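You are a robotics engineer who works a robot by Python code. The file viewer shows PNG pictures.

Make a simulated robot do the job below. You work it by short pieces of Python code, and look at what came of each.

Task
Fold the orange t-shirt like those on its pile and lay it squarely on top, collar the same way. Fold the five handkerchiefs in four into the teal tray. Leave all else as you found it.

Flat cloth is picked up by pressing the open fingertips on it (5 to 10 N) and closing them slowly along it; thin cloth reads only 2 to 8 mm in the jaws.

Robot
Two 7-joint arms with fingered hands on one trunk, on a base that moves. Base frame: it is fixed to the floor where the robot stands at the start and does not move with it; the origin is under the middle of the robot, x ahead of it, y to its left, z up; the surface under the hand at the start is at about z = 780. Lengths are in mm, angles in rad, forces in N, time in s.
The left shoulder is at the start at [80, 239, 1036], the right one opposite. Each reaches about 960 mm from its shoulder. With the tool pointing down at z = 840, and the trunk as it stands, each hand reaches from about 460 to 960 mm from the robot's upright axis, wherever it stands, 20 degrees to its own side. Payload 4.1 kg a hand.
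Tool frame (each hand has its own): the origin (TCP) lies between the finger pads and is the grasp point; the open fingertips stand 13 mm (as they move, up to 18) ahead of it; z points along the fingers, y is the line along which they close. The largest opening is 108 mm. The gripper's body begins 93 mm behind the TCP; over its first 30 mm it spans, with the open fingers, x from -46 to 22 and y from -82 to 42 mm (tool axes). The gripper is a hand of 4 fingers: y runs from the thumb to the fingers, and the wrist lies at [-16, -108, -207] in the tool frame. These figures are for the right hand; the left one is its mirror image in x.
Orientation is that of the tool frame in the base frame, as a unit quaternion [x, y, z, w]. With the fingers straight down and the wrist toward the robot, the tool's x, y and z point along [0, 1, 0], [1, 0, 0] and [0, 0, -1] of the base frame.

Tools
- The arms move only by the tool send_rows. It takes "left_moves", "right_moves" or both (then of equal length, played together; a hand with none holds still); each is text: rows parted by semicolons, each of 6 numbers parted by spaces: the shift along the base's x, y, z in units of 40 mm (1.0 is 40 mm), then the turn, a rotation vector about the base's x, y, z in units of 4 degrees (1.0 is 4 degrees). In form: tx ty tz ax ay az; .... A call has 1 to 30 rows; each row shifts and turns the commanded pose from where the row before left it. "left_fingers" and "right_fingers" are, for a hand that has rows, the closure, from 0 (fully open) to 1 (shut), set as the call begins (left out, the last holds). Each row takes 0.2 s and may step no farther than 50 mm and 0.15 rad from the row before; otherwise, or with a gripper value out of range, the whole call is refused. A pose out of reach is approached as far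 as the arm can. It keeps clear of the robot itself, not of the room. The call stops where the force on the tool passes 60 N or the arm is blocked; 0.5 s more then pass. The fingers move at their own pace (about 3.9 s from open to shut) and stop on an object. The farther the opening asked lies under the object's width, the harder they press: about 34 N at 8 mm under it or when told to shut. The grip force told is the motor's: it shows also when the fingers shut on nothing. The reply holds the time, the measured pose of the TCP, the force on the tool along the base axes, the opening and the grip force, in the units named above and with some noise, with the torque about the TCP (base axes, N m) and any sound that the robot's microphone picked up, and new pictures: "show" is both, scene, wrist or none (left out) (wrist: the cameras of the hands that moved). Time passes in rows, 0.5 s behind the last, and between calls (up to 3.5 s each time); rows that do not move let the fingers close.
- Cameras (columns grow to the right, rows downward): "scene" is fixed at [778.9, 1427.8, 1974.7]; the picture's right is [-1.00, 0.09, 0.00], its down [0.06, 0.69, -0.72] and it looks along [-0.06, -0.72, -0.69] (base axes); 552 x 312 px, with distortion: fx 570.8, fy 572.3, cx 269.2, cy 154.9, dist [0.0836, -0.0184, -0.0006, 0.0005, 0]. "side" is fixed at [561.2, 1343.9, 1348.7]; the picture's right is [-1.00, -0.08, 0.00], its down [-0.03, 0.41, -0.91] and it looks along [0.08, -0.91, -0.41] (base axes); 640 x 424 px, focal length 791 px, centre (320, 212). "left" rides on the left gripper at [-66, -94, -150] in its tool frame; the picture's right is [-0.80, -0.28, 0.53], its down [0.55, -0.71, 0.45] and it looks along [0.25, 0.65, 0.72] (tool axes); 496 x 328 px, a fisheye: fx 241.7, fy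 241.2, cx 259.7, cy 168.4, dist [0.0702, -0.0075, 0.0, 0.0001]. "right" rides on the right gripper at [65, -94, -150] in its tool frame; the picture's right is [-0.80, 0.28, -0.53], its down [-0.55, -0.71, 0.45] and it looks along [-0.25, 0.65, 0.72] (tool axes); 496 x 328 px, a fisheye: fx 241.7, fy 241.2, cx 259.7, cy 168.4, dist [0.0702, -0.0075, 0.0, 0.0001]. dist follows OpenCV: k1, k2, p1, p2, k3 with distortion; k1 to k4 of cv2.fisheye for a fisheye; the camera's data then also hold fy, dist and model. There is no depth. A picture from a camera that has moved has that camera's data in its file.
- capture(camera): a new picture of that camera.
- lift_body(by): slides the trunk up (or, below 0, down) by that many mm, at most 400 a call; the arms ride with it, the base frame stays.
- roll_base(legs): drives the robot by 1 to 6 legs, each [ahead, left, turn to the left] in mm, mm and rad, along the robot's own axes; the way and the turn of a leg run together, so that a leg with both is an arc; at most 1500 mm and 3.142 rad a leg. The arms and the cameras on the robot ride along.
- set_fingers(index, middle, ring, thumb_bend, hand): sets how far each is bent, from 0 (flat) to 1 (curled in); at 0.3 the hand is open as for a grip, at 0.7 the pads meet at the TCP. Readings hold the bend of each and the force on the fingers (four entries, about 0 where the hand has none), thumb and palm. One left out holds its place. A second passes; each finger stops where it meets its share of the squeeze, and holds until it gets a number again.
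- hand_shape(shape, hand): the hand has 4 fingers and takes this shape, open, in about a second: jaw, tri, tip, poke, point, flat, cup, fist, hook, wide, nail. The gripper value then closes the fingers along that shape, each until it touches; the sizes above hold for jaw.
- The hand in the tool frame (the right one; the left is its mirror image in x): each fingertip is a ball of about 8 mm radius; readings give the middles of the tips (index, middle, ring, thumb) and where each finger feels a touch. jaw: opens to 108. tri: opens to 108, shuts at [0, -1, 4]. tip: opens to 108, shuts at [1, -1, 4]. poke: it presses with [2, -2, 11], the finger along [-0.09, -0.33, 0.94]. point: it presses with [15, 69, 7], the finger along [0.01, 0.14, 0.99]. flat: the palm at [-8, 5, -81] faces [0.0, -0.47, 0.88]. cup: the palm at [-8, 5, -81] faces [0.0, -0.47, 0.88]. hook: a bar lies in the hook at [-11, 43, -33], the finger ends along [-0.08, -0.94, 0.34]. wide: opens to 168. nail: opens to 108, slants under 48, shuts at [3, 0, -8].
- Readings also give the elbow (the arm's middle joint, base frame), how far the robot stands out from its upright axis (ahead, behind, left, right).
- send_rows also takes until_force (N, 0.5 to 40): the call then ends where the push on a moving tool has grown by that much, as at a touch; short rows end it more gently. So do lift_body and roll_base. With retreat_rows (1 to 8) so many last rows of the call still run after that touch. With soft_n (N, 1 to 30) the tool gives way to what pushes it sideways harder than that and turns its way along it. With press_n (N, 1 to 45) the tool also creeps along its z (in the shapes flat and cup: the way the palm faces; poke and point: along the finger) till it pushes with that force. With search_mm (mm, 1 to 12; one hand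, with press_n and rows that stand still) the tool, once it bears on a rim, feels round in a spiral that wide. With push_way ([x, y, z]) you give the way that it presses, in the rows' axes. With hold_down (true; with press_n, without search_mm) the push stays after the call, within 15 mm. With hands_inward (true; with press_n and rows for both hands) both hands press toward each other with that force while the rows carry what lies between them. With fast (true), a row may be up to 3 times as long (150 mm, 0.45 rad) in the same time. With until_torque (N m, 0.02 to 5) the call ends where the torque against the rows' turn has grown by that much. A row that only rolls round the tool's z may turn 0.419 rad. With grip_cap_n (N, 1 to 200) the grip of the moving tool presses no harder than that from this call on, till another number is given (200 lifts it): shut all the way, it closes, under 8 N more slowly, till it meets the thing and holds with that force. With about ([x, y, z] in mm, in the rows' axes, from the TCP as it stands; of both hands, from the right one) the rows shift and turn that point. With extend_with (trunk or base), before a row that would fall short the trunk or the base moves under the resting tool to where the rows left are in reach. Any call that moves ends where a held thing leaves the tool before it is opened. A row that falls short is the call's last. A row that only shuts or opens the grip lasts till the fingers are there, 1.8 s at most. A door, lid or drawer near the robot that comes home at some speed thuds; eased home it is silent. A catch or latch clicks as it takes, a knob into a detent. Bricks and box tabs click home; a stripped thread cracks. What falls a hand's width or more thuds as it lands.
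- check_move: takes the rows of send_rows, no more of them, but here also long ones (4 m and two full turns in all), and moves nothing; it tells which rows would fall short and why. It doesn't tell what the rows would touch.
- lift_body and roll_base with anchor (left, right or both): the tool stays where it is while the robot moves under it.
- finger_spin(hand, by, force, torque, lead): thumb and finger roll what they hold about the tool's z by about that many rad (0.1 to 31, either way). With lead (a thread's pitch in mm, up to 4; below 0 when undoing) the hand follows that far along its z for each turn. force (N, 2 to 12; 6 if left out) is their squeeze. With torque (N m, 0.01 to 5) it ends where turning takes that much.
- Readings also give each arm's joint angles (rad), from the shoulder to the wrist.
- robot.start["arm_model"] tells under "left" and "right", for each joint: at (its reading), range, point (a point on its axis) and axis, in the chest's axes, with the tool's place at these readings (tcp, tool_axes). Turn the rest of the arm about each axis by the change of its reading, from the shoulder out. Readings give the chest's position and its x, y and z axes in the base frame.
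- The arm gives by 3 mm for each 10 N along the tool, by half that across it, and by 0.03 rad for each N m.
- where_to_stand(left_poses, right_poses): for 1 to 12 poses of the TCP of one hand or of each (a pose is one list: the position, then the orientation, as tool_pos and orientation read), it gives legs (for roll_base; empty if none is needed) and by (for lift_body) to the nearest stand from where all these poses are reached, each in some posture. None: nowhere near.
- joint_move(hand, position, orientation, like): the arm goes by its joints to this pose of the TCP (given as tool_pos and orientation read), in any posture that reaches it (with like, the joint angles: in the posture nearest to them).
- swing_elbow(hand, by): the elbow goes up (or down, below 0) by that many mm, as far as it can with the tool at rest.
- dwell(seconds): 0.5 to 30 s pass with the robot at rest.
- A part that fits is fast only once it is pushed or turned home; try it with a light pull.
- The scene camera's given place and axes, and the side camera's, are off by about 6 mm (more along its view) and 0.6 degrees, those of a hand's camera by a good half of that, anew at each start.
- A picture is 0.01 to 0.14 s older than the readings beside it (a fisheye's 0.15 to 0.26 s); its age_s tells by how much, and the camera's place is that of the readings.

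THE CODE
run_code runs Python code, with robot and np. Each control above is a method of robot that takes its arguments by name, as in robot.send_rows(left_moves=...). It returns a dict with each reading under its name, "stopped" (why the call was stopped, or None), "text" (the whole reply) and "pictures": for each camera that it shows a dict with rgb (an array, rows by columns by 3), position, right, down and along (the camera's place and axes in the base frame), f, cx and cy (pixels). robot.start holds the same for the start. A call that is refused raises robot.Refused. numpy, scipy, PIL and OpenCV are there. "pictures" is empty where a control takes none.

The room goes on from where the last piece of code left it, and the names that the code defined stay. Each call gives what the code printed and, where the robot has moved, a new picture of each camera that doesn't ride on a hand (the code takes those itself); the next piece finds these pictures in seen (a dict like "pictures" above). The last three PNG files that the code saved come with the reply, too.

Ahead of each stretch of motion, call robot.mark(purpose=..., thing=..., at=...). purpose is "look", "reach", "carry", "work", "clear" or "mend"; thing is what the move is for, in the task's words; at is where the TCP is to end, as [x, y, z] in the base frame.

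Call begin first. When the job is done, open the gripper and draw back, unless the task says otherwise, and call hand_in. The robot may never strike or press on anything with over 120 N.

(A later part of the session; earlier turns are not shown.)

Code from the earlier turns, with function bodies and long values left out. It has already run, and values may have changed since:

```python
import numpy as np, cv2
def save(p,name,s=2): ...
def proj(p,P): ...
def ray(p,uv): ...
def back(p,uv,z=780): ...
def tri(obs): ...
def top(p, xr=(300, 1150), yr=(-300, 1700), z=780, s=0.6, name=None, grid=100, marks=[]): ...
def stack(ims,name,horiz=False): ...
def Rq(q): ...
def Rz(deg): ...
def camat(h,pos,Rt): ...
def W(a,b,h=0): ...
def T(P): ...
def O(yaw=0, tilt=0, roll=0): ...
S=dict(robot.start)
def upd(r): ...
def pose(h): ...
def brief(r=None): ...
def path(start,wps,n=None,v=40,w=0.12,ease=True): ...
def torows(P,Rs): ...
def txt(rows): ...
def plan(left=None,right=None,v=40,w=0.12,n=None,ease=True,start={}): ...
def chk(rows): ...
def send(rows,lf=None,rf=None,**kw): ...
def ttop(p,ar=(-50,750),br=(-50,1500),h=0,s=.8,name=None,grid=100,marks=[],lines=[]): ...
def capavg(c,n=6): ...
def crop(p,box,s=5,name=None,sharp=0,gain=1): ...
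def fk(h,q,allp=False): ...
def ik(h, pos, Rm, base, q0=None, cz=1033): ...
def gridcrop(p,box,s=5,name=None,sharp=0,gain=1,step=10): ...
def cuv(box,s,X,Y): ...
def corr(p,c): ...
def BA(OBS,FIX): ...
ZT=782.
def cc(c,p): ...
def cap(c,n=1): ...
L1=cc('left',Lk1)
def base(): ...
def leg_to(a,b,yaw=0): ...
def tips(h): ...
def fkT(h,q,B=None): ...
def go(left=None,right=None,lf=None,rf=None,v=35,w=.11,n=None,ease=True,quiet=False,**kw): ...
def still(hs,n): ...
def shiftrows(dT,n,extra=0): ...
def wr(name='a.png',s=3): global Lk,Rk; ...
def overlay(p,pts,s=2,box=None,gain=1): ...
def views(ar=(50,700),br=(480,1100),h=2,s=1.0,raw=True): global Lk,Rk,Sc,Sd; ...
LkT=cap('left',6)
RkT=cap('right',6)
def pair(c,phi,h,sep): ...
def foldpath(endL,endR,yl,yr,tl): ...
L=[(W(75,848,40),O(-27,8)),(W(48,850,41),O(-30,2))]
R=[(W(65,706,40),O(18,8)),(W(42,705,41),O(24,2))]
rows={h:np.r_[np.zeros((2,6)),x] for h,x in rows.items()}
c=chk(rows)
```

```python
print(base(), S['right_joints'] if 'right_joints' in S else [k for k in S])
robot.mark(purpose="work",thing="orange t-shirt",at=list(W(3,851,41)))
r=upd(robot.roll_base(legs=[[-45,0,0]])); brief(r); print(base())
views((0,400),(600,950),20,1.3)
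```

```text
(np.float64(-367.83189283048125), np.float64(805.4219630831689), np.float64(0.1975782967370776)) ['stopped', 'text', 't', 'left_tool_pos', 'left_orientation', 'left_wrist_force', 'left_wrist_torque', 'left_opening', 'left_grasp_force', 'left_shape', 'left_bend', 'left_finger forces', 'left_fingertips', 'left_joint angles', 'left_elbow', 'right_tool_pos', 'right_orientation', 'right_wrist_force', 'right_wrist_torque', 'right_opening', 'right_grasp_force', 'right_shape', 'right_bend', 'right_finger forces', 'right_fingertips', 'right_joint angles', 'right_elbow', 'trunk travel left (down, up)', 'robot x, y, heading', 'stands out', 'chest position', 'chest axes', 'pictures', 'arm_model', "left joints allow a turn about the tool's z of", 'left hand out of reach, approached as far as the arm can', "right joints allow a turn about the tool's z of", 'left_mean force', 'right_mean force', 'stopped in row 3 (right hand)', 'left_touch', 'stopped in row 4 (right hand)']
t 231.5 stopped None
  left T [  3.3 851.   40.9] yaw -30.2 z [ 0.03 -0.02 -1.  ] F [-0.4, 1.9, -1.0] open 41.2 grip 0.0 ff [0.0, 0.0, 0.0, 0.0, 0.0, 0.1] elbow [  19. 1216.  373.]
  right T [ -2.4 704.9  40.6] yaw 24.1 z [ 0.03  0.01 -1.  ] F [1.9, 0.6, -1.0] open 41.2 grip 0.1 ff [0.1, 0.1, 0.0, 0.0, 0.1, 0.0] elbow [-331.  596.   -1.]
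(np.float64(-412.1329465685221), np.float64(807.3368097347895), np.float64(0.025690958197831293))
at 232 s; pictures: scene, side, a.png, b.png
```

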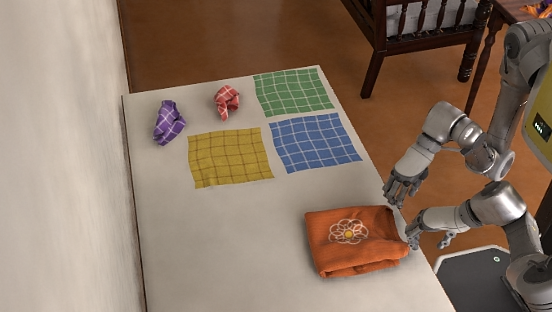

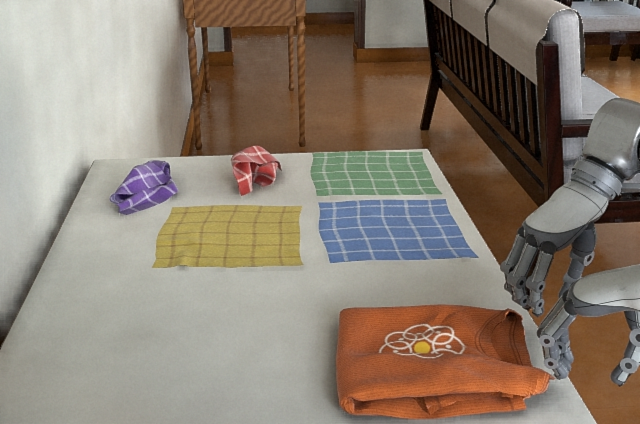

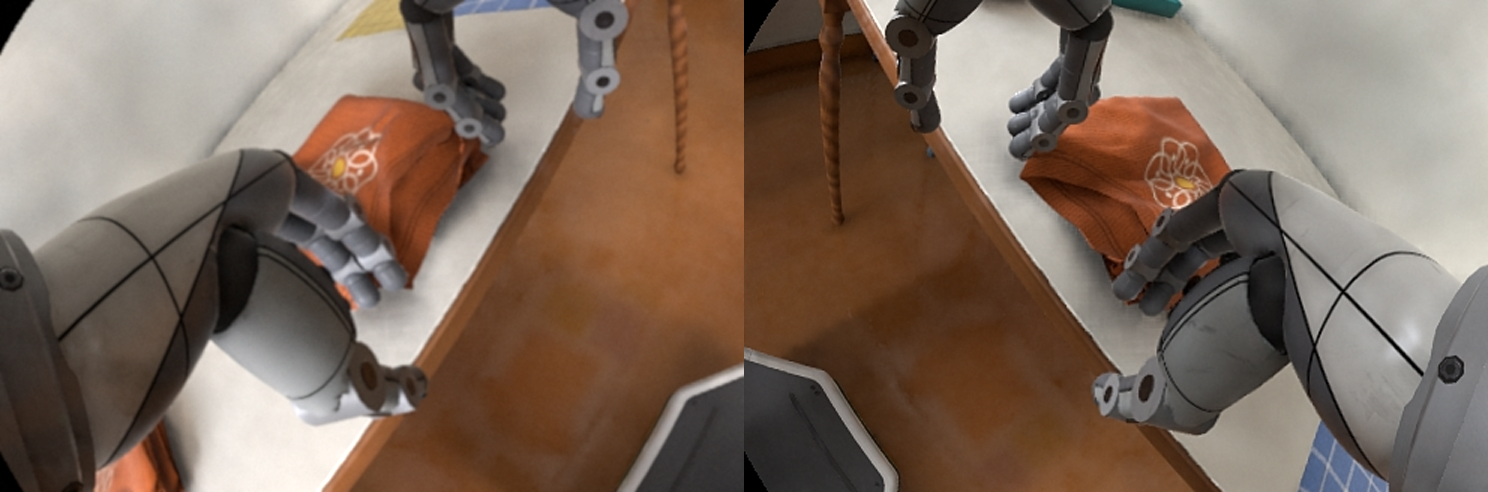

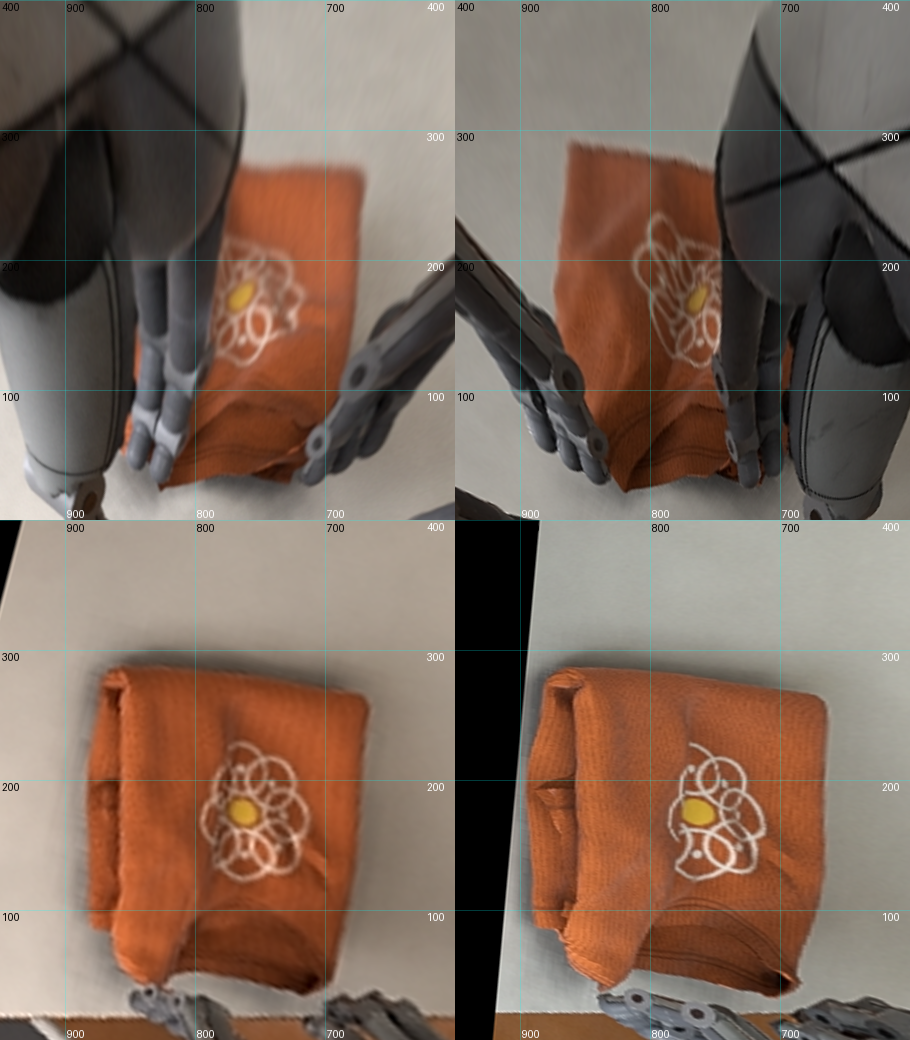

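```python
print(S['left_joint angles'],S['right_joint angles'])
print([j['range'] for j in robot.start['arm_model']['right']['joints']] if 'joints' in robot.start['arm_model']['right'] else robot.start['arm_model']['right'])
RL=O(-18.5,1.8);RR=O(5.5,1.8)
L=[(W(15,852,75),O(-29,2)),(W(130,846,100),O(-24,2)),(W(269,838,75),RL)]
R=[(W(10,704,75),O(23,2)),(W(120,700,100),O(14,2)),(W(253,698,75),RR)]
robot.mark(purpose="reach",thing="orange t-shirt",at=list(W(269,838,16)))
go(L,R,v=35)
print(S['left_joint angles'],S['right_joint angles'])
views((0,400),(600,950),15,1.3)
```

```text
[1.395, 0.796, -2.08, 2.501, 0.096, -1.257, 1.92] [-0.042, -0.028, -0.55, 2.512, -0.115, -1.806, 0.035]
{'at': [1.47934, 0.88872, -1.07076, 1.66784, -2.02947, 1.45159, -2.06333], 'range': [[-1.15192, 2.96706], [-0.40143, 2.56563], [-2.56563, 2.56563], [0.03491, 2.51327], [-2.86234, 2.86234], [-2.00713, 2.00713], [-3.00197, 3.00197]], 'point': [[65.8, -166.7, 0.4], [87.4, -234.5, 19.3], [182.5, -298.0, 30.1], [421.0, -420.2, 61.8], [495.7, -342.6, 85.5], [550.0, -115.4, 93.6], [583.3, -115.4, 49.8]], 'axis': [[-0.0012, -0.9556, 0.2946], [-0.0875, -0.2933, -0.952], [0.8278, -0.5531, 0.0943], [-0.1889, -0.1165, 0.9751], [0.4456, 0.8747, 0.1908], [-0.701, 0.4734, -0.5334], [0.6059, 0.0008, -0.7955]], 'slides': [False, False, False, False, False, False, False], 'tcp': [659.3, -99.0, -112.8], 'tool_axes': [[0.0, 1.0, 0.0011], [1.0, 0.0, 0.0051], [0.0051, 0.0011, -1.0]]}
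Traceback (most recent call last):
  File "code83", line 7, in <module>
    go(L,R,v=35)
    ~~^^^^^^^^^^
  File "code15", line 4, in go
    if not c.startswith('every row is in reach'): raise RuntimeError(c)
                                                  ^^^^^^^^^^^^^^^^^^^^^
RuntimeError: right hand would fall short: row 1 (row 1: the arm would meet the robot's body; short by 8.0 mm and 0.0 rad; another posture of the arm reaches the last pose; with extend_with the robot looks for a place from which the rows are in reach)
left fingertips at the last pose, as now bent (base frame): [[608.0, 602.0, 854.0], [611.0, 621.0, 854.0], [615.0, 638.0, 858.0], [554.0, 622.0, 853.0]]
right fingertips at the last pose, as now bent (base frame): [[614.0, 491.0, 854.0], [620.0, 473.0, 854.0], [625.0, 457.0, 858.0], [562.0, 466.0, 853.0]]
at 232 s; pictures: scene, side
```

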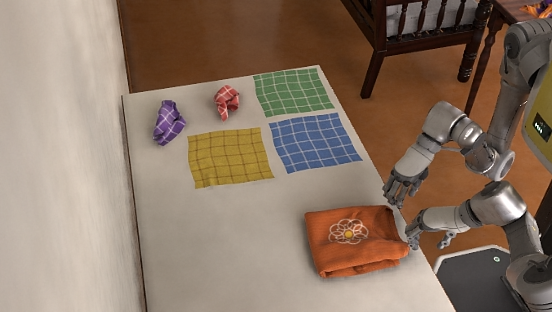

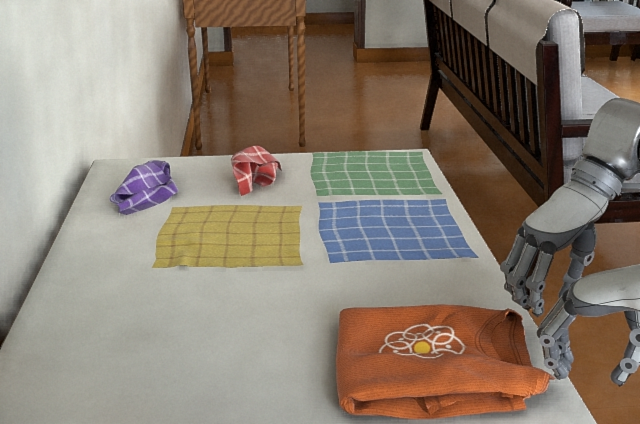

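```python
ok=None
for p1,y1,t1 in [((10,690,70),22,2),((15,685,70),20,2),((20,700,68),22,0),((20,685,68),24,0),((25,680,68),18,0),((25,690,66),15,2)]:
    R=[(W(*p1),O(y1,t1)),(W(120,692,100),O(14,2)),(W(253,698,75),RR)]
    c=chk(plan(L,R,v=35)); print(p1,y1,t1,c[:120].replace('\n',' '))
    if c.startswith('every') and ok is None: ok=R
if ok:
    go(L,ok,v=35)
    print(S['left_joint angles'],S['right_joint angles'])
    views((0,400),(600,950),15,1.3)
```

```text
(10, 690, 70) 22 2 right hand would fall short: row 1 (row 1: the arm would meet the robot's body; short by 11.0 mm and 0.017 rad; another 
(15, 685, 70) 20 2 right hand would fall short: row 1 (row 1: the arm would meet the robot's body; short by 7.0 mm and 0.017 rad; another p
(20, 700, 68) 22 0 every row is in reach left fingertips at the last pose, as now bent (base frame): [[608.0, 602.0, 854.0], [611.0, 621.0,
(20, 685, 68) 24 0 every row is in reach left fingertips at the last pose, as now bent (base frame): [[608.0, 602.0, 854.0], [611.0, 621.0,
(25, 680, 68) 18 0 every row is in reach left fingertips at the last pose, as now bent (base frame): [[608.0, 602.0, 854.0], [611.0, 621.0,
(25, 690, 66) 15 2 every row is in reach left fingertips at the last pose, as now bent (base frame): [[608.0, 602.0, 854.0], [611.0, 621.0,
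10 rows
t 234.2 stopped None
  left T [268.2 837.5  75.9] yaw -18.4 z [ 0.03 -0.01 -1.  ] F [-0.4, 0.2, -1.1] open 41.2 grip 0.0 ff [0.0, 0.0, 0.0, 0.1, 0.0, 0.1] elbow [  41. 1124.  499.]
  right T [252.1 697.7  75.5] yaw 5.4 z [ 0.03  0.   -1.  ] F [1.6, 0.9, -1.0] open 41.2 grip 0.1 ff [0.0, 0.1, 0.0, 0.0, 0.0, 0.0] elbow [-96. 518.  86.]
[1.792, 0.648, -2.22, 1.822, 0.574, -0.609, 1.969] [0.585, 0.236, -0.471, 1.874, 0.141, -1.658, 0.6]
at 234 s; pictures: scene, side, a.png, b.png
```

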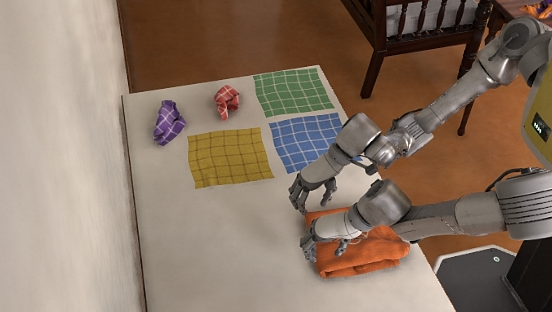

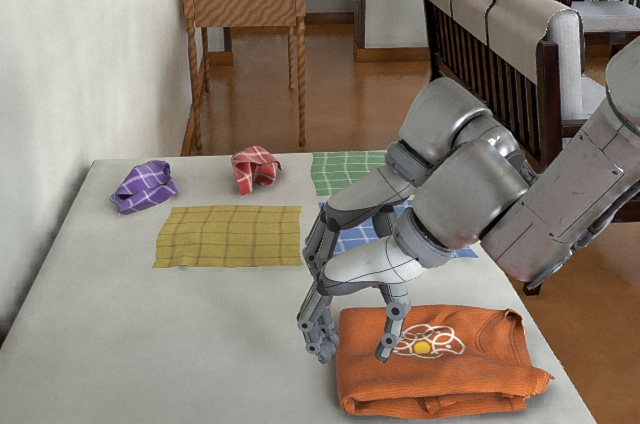

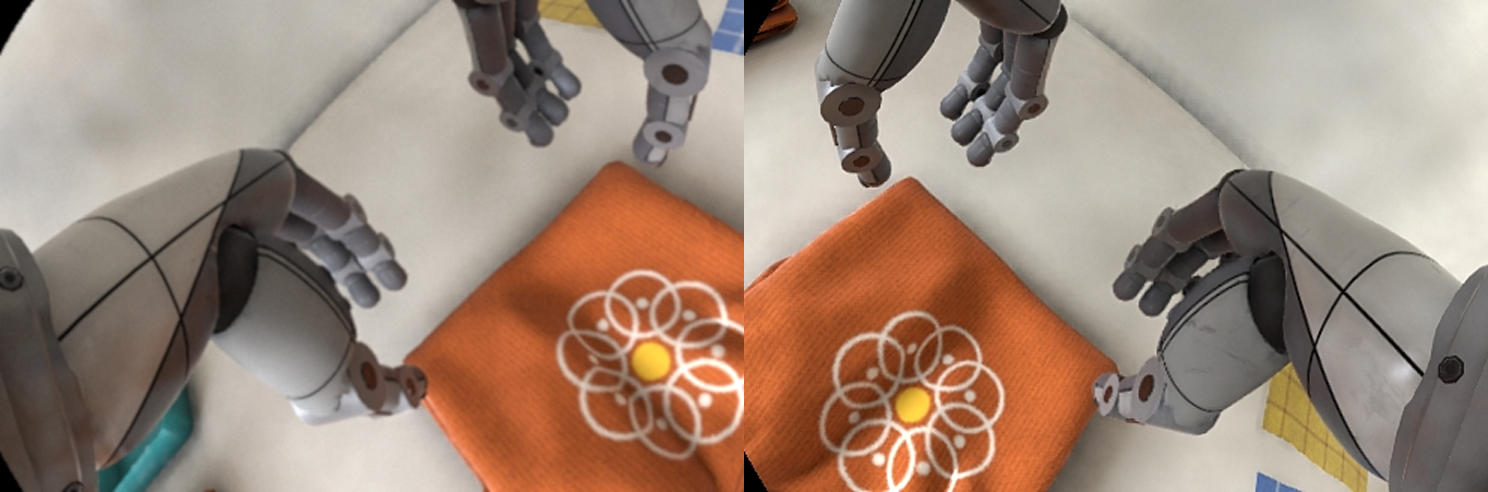

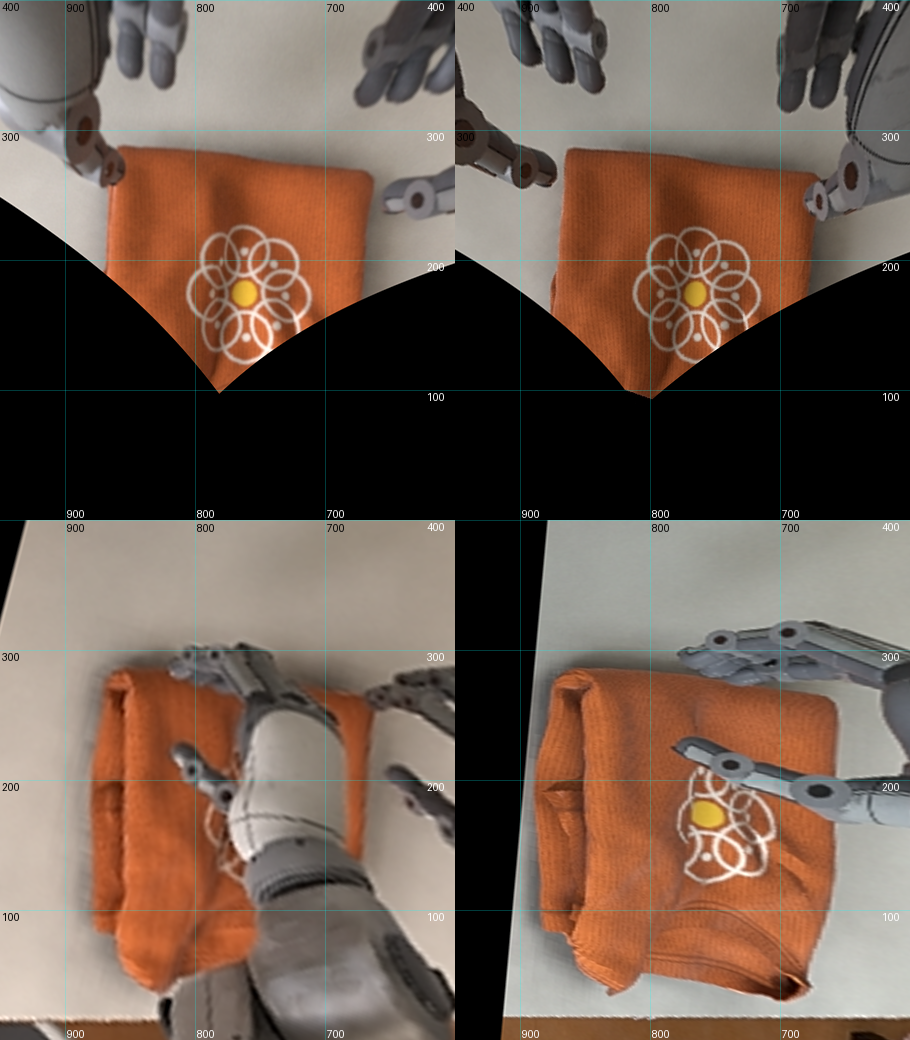

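```python
r=upd(robot.swing_elbow(hand='right',by=230)); brief(r); print(S['right_joint angles'])
go(left=[(W(273,834,40),RL),(W(271,834,16),RL)],right=[(W(257,696,40),RR),(W(255,696,16),RR)],v=22)
r=send(still(['left','right'],3),press_n=7); brief(r)
wr('a.png')
```

```text
t 235.8 stopped None
  left T [268.8 837.1  75.3] yaw -18.4 z [ 0.03 -0.01 -1.  ] F [-0.9, 0.5, -0.8] open 41.2 grip 0.1 ff [0.0, 0.1, 0.0, 0.0, 0.0, 0.1] elbow [  41. 1124.  499.]
  right T [252.6 697.2  74.8] yaw 5.4 z [ 0.04  0.   -1.  ] F [0.5, 0.0, -1.0] open 41.2 grip 0.0 ff [0.0, 0.0, 0.0, 0.0, 0.0, 0.0] elbow [ -8. 364. 320.]
[1.152, 0.862, -1.408, 1.979, 0.578, -1.222, 1.485]
4 rows
t 237.1 stopped None
  left T [270.6 834.6  18.1] yaw -18.8 z [ 0.03 -0.01 -1.  ] F [0.9, 1.7, 6.0] open 41.2 grip 0.1 ff [0.0, 0.0, 0.0, 0.0, 0.0, 0.1] elbow [  52. 1121.  444.]
  right T [254.7 695.9  18. ] yaw 5.3 z [ 0.03  0.01 -1.  ] F [0.7, -0.1, 3.0] open 41.5 grip 0.1 ff [0.0, 0.0, 0.1, 0.1, 0.0, 0.1] elbow [-15. 370. 286.]
t 238.0 stopped None
  left T [270.7 834.6  18. ] yaw -18.8 z [ 0.03 -0.01 -1.  ] F [0.8, 1.7, 6.1] open 41.5 grip 0.0 ff [0.1, 0.0, 0.1, 0.0, 0.1, 0.0] elbow [  52. 1120.  445.]
  right T [255.2 695.7  16.6] yaw 5.3 z [ 0.03  0.01 -1.  ] F [0.5, -0.8, 7.1] open 43.0 grip 0.0 ff [0.1, 0.1, 0.0, 0.1, 0.0, 0.0] elbow [-14. 371. 285.]
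at 238 s; pictures: scene, side, a.png
```

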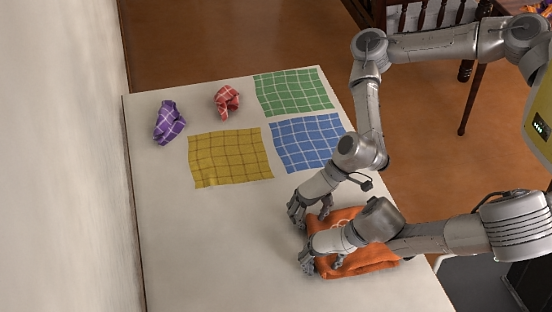

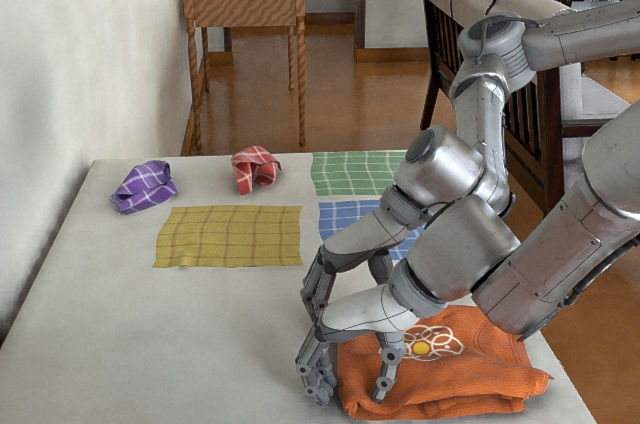

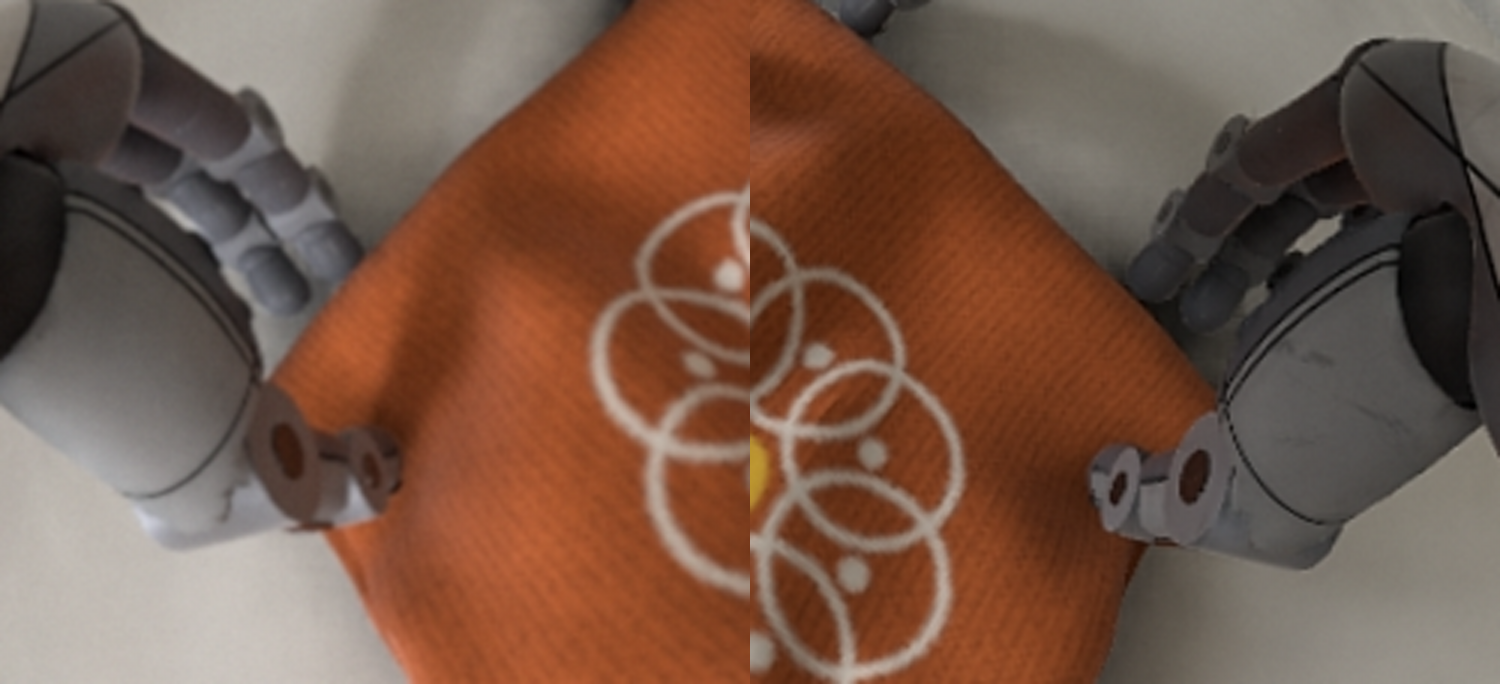

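```python
rows={h:shiftrows((-15,1.7,0),6,3) for h in('left','right')}
r=send(rows,lf=1,rf=1,press_n=7); brief(r)
wr('a.png')
Sd=cap('side',3); crop(Sd,(280,250,580,424),4,'b.png')
```

```text
t 240.3 stopped None
  left T [257.3 835.7  18.3] yaw -18.7 z [ 0.04 -0.01 -1.  ] F [2.3, 1.1, 7.7] open 0.0 grip 34.5 ff [0.1, 0.1, 0.0, 0.1, 0.0, 0.1] elbow [  50. 1128.  443.]
  right T [241.2 698.   16.7] yaw 5.3 z [ 0.03  0.01 -1.  ] F [2.7, 1.0, 8.7] open 0.8 grip 30.2 ff [0.0, 0.1, 0.0, 0.1, 0.0, 0.0] elbow [-18. 366. 281.]
at 241 s; pictures: scene, side, a.png, b.png
```

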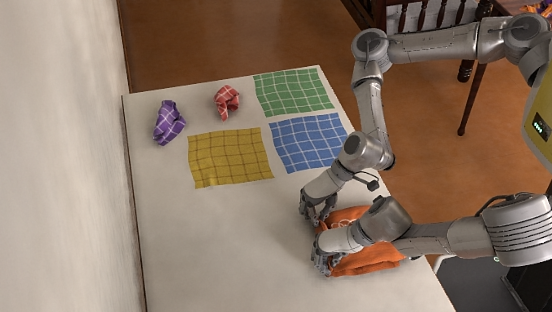

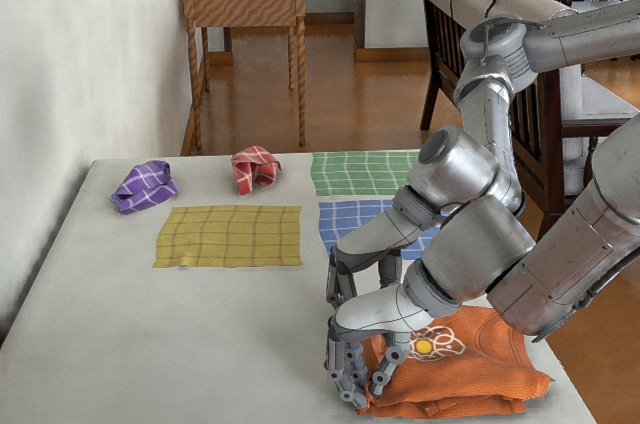

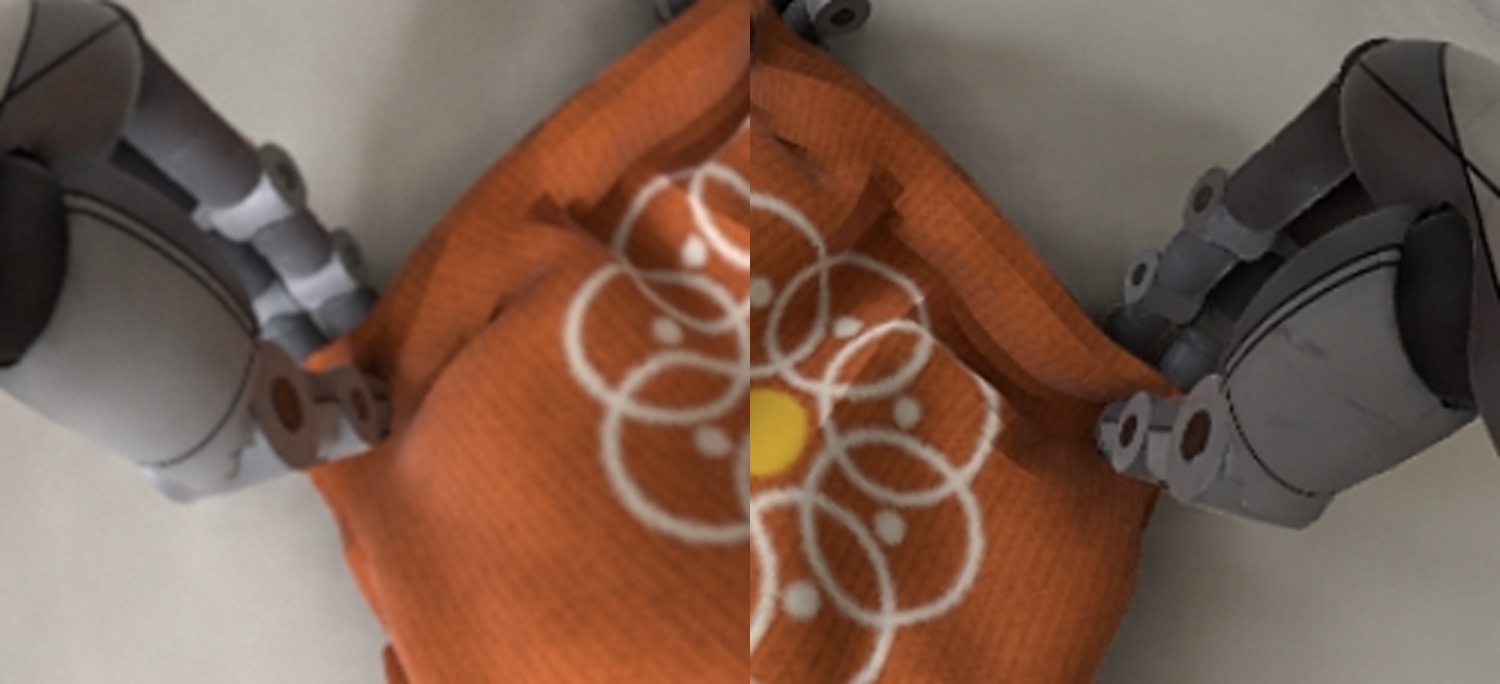

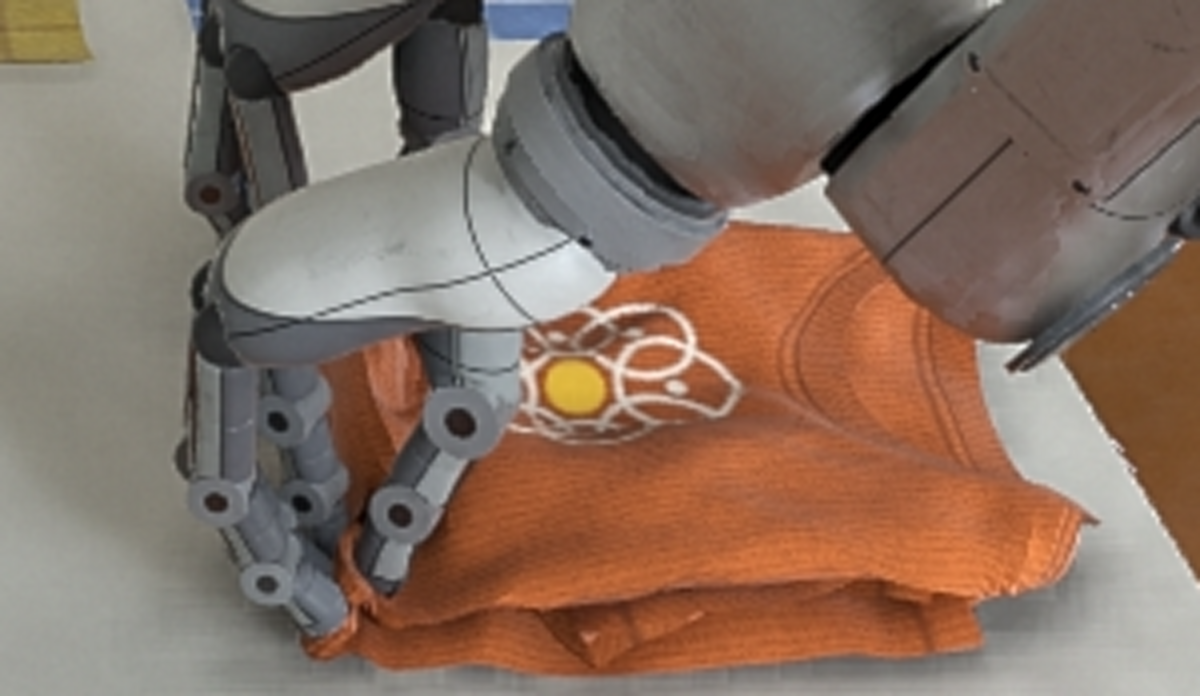

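```python
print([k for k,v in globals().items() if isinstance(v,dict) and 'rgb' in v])
stack([crop(LkT,(0,0,496,328),1.6,gain=1.1),crop(RkT,(0,0,496,328),1.6,gain=1.3)],'a.png',True)
stack([crop(L1,(0,0,496,328),1.6,gain=1.1)],'b.png',True)
for p in (LkT,RkT,L1): print(T(p['position']).round(0))
print(S['stands out'])
```

```text
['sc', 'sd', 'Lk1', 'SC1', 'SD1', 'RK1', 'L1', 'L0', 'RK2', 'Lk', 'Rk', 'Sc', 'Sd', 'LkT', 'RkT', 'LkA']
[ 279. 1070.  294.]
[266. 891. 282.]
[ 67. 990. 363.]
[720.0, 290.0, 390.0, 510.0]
at 241 s; pictures: a.png, b.png
```

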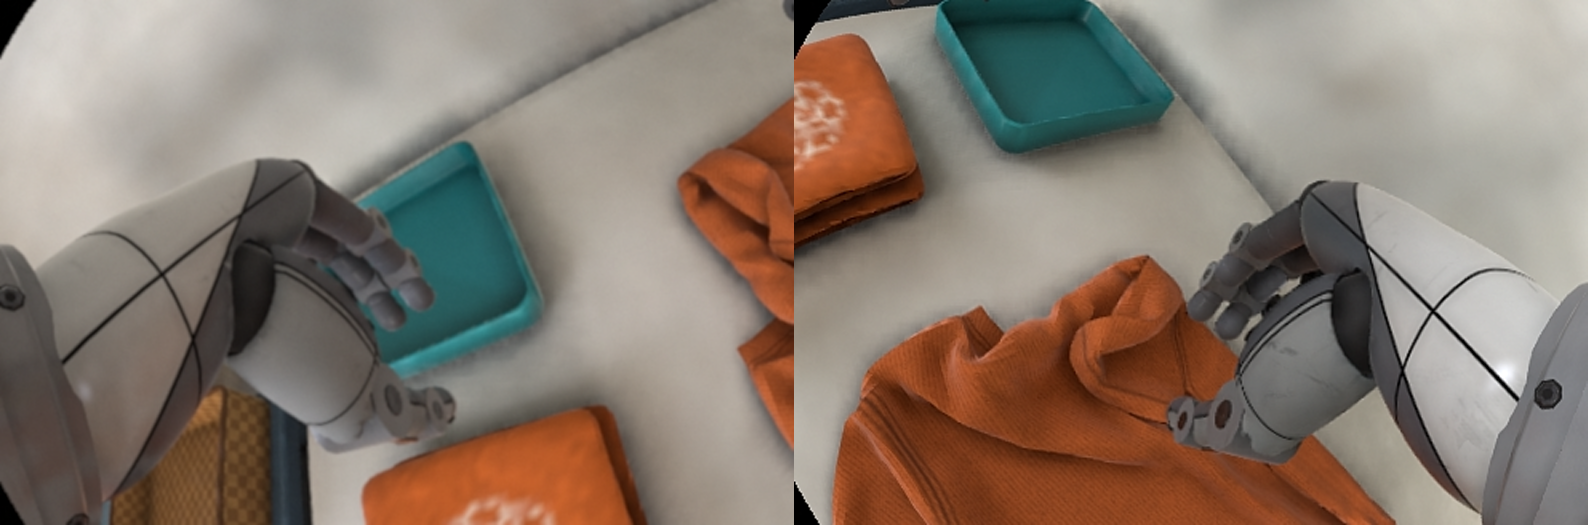

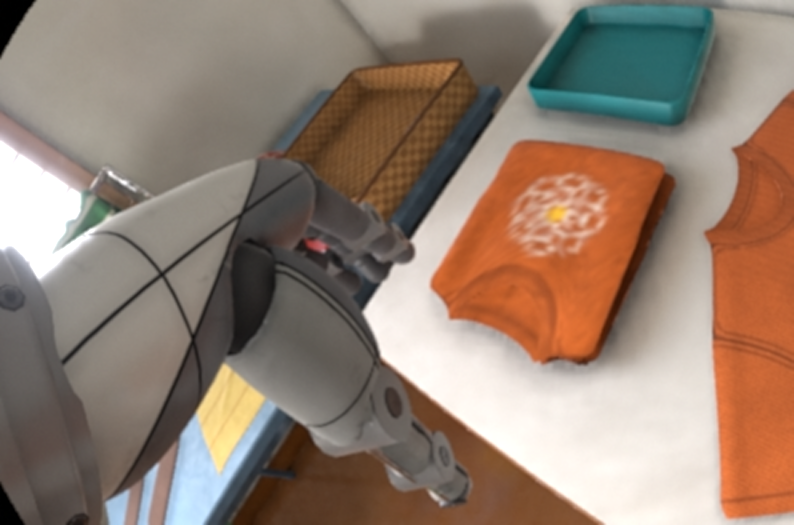

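```python
for h in (50,0,-50,-100,-200):
    print(h,[T(back(L1,np.array(uv)/1.6,ZT+h))[:2].round(0).tolist() for uv in [(497,92),(390,245),(290,410),(207,523),(290,472)]])
for uv in [(105,175),(90,200),(70,225),(220,470),(315,245),(275,157)]:
    print(uv,[T(back(L1,np.array(uv)/1.6,ZT+h))[:2].round(0).tolist() for h in(250,150,50,-50)])
print(T(back(LkT,np.array((303,480))/1.6,ZT-50)),T(back(LkT,np.array((275,480))/1.6,ZT-50)))
```

```text
50 [[396.0, 1348.0], [129.0, 1349.0], [-109.0, 1334.0], [-333.0, 1353.0], [-158.0, 1277.0]]
0 [[449.0, 1406.0], [139.0, 1406.0], [-137.0, 1390.0], [-397.0, 1411.0], [-194.0, 1323.0]]
-50 [[501.0, 1463.0], [149.0, 1464.0], [-165.0, 1445.0], [-461.0, 1470.0], [-230.0, 1369.0]]
-100 [[554.0, 1520.0], [159.0, 1521.0], [-193.0, 1500.0], [-525.0, 1528.0], [-266.0, 1415.0]]
-200 [[659.0, 1635.0], [180.0, 1636.0], [-249.0, 1610.0], [-652.0, 1644.0], [-338.0, 1507.0]]
(105, 175) [[-324.0, 4102.0], [-672.0, 6867.0], [-1019.0, 9633.0], [-1366.0, 12398.0]]
(90, 200) [[-513.0, 4006.0], [-1028.0, 6687.0], [-1543.0, 9367.0], [-2058.0, 12048.0]]
(70, 225) [[-1075.0, 5282.0], [-2089.0, 9095.0], [-3103.0, 12909.0], [-4118.0, 16723.0]]
(220, 470) [[-52.0, 1133.0], [-156.0, 1261.0], [-261.0, 1389.0], [-366.0, 1517.0]]
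(315, 245) [[71.0, 1170.0], [76.0, 1331.0], [80.0, 1492.0], [84.0, 1653.0]]
(275, 157) [[115.0, 1303.0], [157.0, 1582.0], [200.0, 1861.0], [243.0, 2139.0]]
[ 355.93146763 1438.11964191  -50.        ] [ 362.85804524 1491.63267251  -50.        ]
at 241 s; pictures: none, as the robot has not moved
```

```python
pl,pr=T(pose('left')[0]),T(pose('right')[0])
def off(p,d,h): return W(p[0]+d*np.cos(np.radians(-5.5)),p[1]+d*np.sin(np.radians(-5.5)),h)
pts=[(-2,55),(-22,120),(-65,190),(-115,250)]
L=[(off(pl,d,h),RL) for d,h in pts]; R=[(off(pr,d,h),RR) for d,h in pts]
robot.mark(purpose="carry",thing="orange t-shirt",at=list(W(315,1260,55)))
go(L,R,v=25)
Sd=cap('side',3);Sc=cap('scene',3)
stack([crop(Sd,(340,130,640,424),2.5),crop(Sc,(280,110,480,312),3.6)],'b.png',True)
Lk=cap('left',2);Rk=cap('right',2);stack([crop(Lk,(0,0,496,328),1.5,gain=1.1),crop(Rk,(0,0,496,328),1.5,gain=1.3)],'a.png',True)
```

```text
13 rows
t 244.8 stopped None
  left T [141.5 847.2 246.3] yaw -18.2 z [ 0.02 -0.01 -1.  ] F [0.2, -0.5, -1.6] open 0.0 grip 34.2 ff [0.0, 0.0, 0.1, 0.0, 0.1, 0.0] elbow [ -53. 1160.  655.]
  right T [125.2 709.8 245.9] yaw 5.9 z [ 0.03  0.   -1.  ] F [0.5, 1.0, -1.3] open 0.0 grip 34.2 ff [0.0, 0.1, 0.0, 0.0, 0.0, 0.0] elbow [-16. 341. 428.]
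at 245 s; pictures: scene, side, b.png, a.png
```

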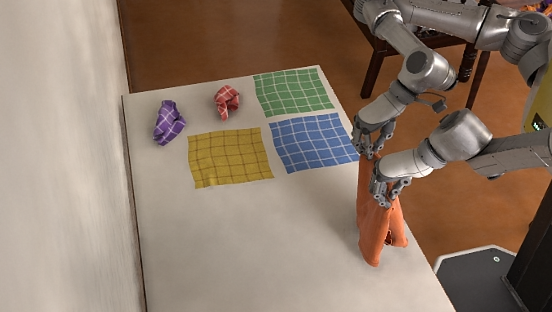

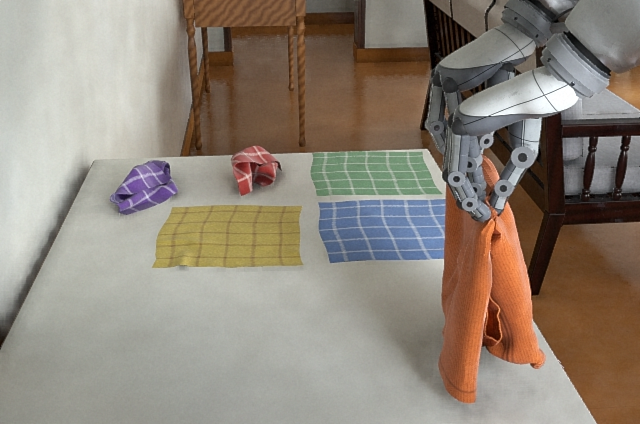

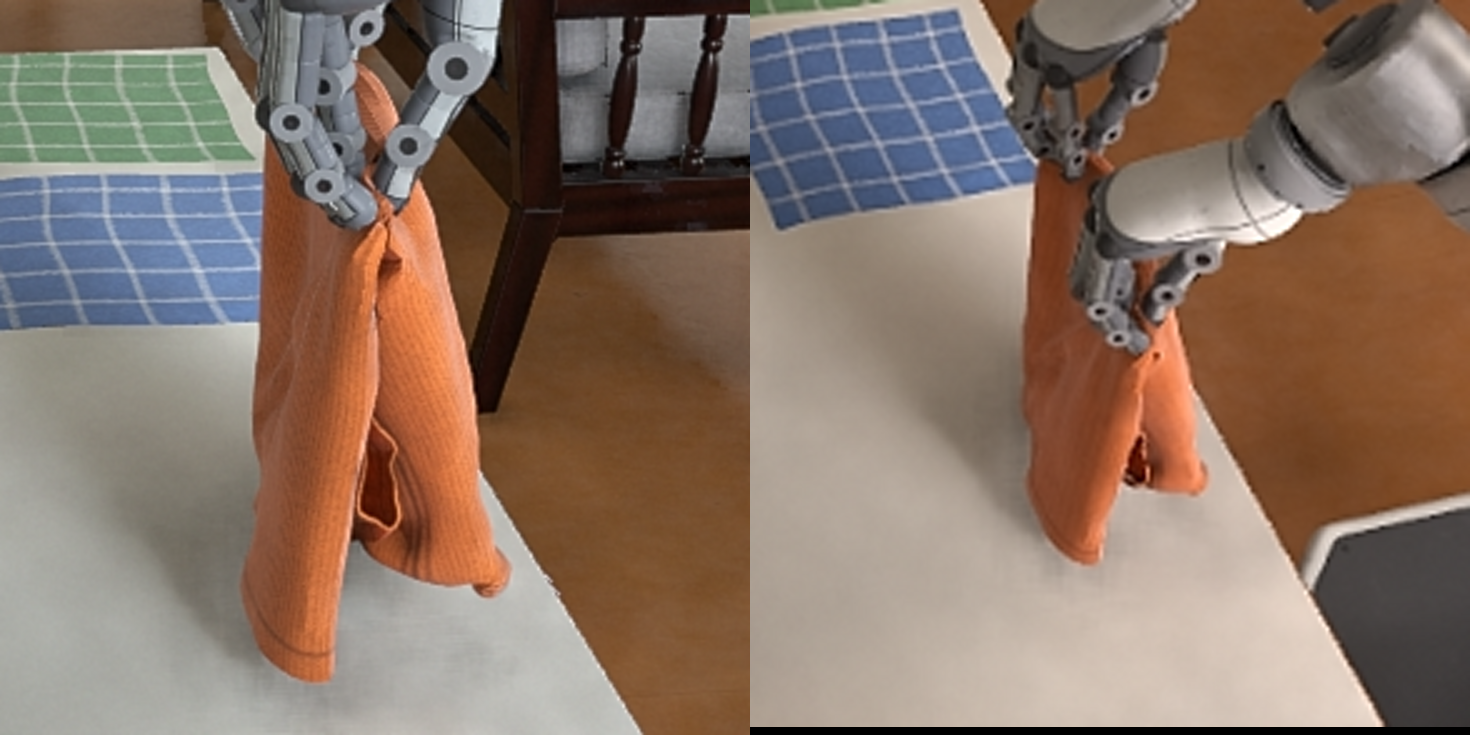

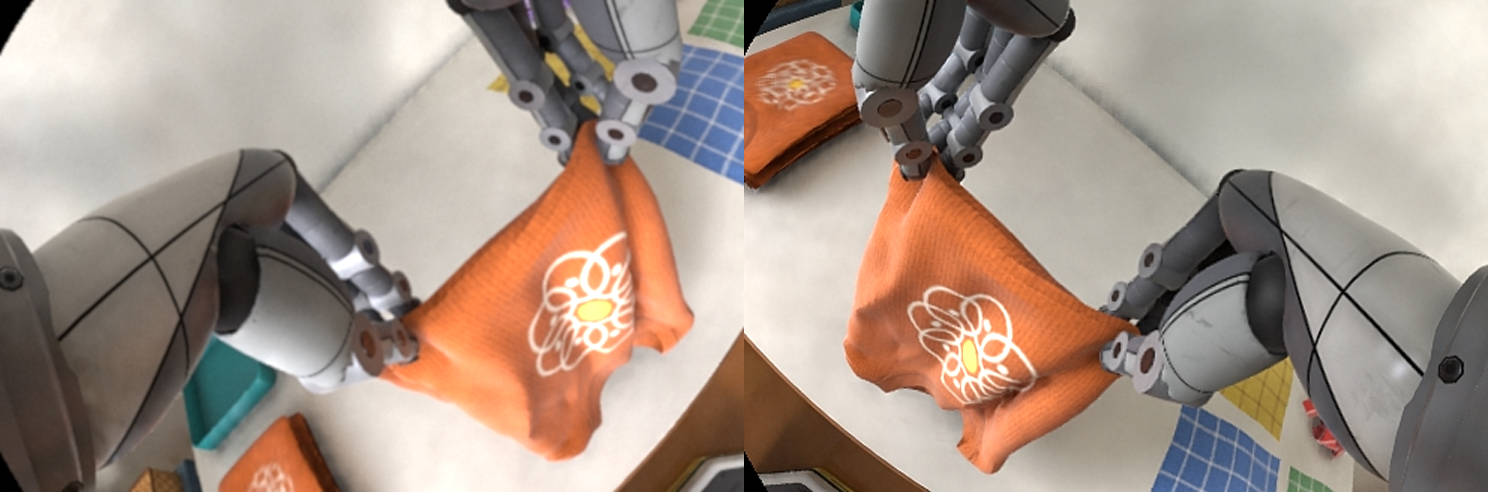

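```python
def sd(X,Y): return (340+X/2.5,130+Y/2.5)
def scn(X,Y): return (280+(X-750)/3.6,110+Y/3.6)
for a,b in [((328,680),(1098,562)),((490,595),(1198,494)),((245,630),(1035,515)),((380,530),(1138,482))]:
    r=tri([(Sd,sd(*a)),(Sc,scn(*b))]); print(r if isinstance(r,tuple) else T(r).round(0))
stack([crop(Lk,(240,60,480,320),3.2),crop(Rk,(50,80,290,328),3.2)],'a.png',True)
```

```text
(array([452.22824739, 629.35236075, 802.5256026 ]), [0.13405796644484283, 0.13405796644488988])
(array([380.56863611, 599.2632436 , 829.80591959]), [0.3351997628734905, 0.3351997628736044])
(array([484.30585041, 579.9219107 , 791.07317107]), [0.6560072800294147, 0.6560072800293463])
(array([433.77414053, 619.34558422, 874.71909292]), [1.286163241919893, 1.2861632419200697])
at 245 s; pictures: a.png
```

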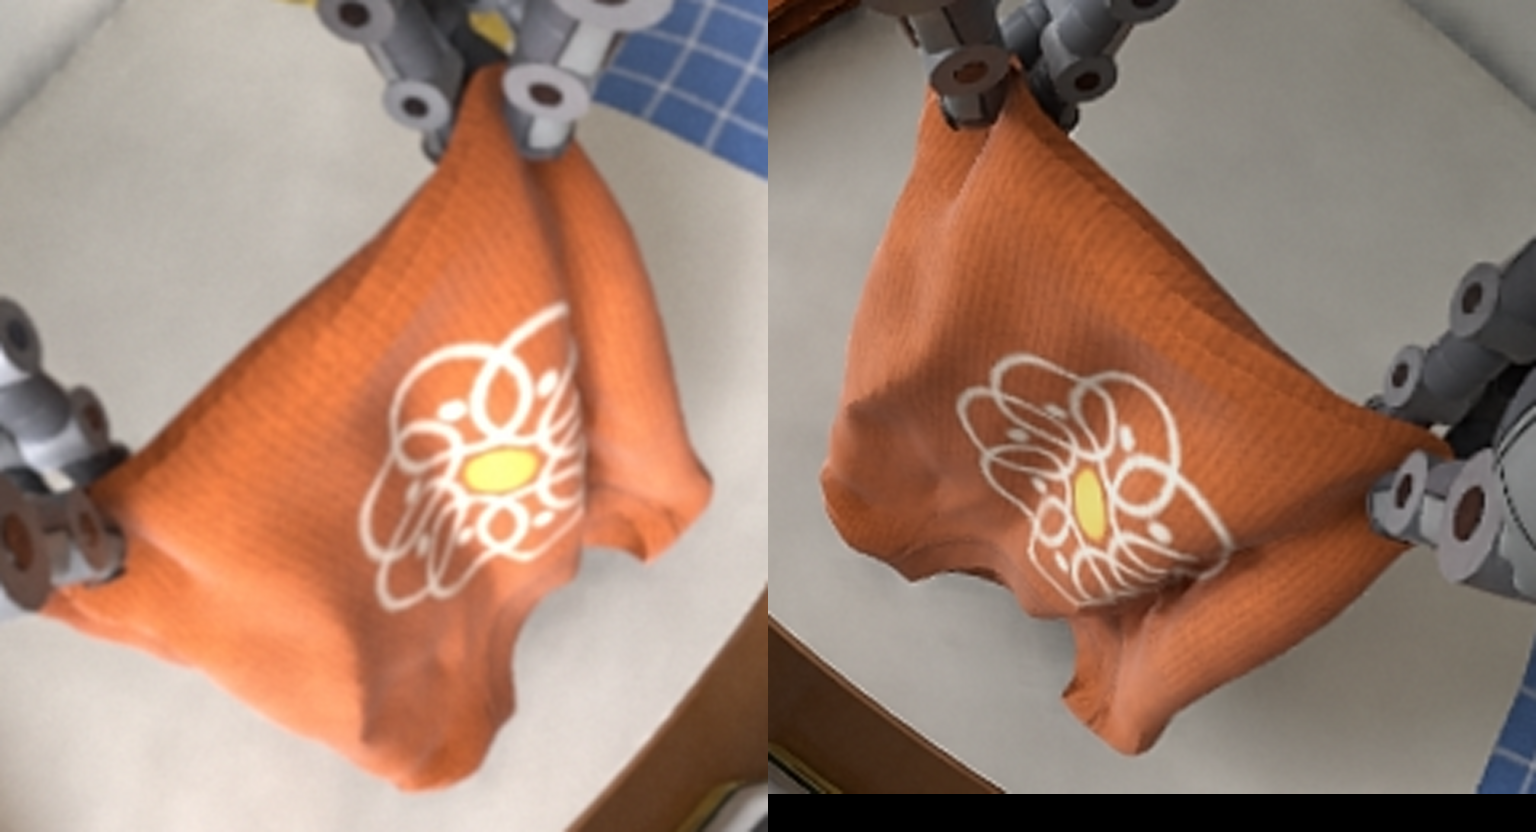

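```python
pl,pr=T(pose('left')[0]),T(pose('right')[0])
d=np.array([0,68,46.])
go(left=[(W(*(pl+[0,15,30])),RL),(W(*(pl+d)),RL)],right=[(W(*(pr+[0,15,30])),RR),(W(*(pr+d)),RR)],v=22)
pl,pr=T(pose('left')[0]),T(pose('right')[0]); c=(pl+pr)/2; ba,bb,by=base()
rel=c[:2]-[ba,bb]; th=np.radians(10.2); rel2=np.array([[np.cos(th),-np.sin(th)],[np.sin(th),np.cos(th)]])@rel
tb=np.array([62,1170])-rel2; print(tb)
r=upd(robot.roll_base(legs=[leg_to(tb[0],tb[1],by+10.2)])); brief(r); print(base())
views((0,700),(950,1450),38,1.0)
```

```text
5 rows
t 247.3 stopped None
  left T [141.4 915.8 292.7] yaw -18.7 z [ 0.03 -0.02 -1.  ] F [-0.6, 0.4, -0.9] open 0.0 grip 34.2 ff [0.0, 0.1, 0.0, 0.0, 0.1, 0.0] elbow [-105. 1243.  653.]
  right T [125.3 778.2 292.2] yaw 5.4 z [ 0.03  0.   -1.  ] F [1.3, 0.7, -3.2] open 0.0 grip 33.5 ff [0.1, 0.1, 0.0, 0.0, 0.0, 0.1] elbow [ 22. 411. 460.]
[-467.75849759 1034.34504533]
t 249.6 stopped None
  left T [  58.2 1238.3  292.7] yaw -8.7 z [ 0.03 -0.01 -1.  ] F [0.6, 0.3, -1.0] open 0.0 grip 33.8 ff [0.1, 0.0, 0.0, 0.1, 0.0, 0.1] elbow [-241. 1517.  653.]
  right T [  66.2 1100.1  292.3] yaw 15.4 z [ 0.03  0.01 -1.  ] F [2.2, 1.2, -0.7] open 0.0 grip 34.5 ff [0.1, 0.0, 0.0, 0.1, 0.0, 0.0] elbow [ 29. 720. 460.]
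(np.float64(-471.1123462717484), np.float64(1036.0759852396582), np.float64(10.052452372987238))
at 250 s; pictures: scene, side, a.png, b.png
```

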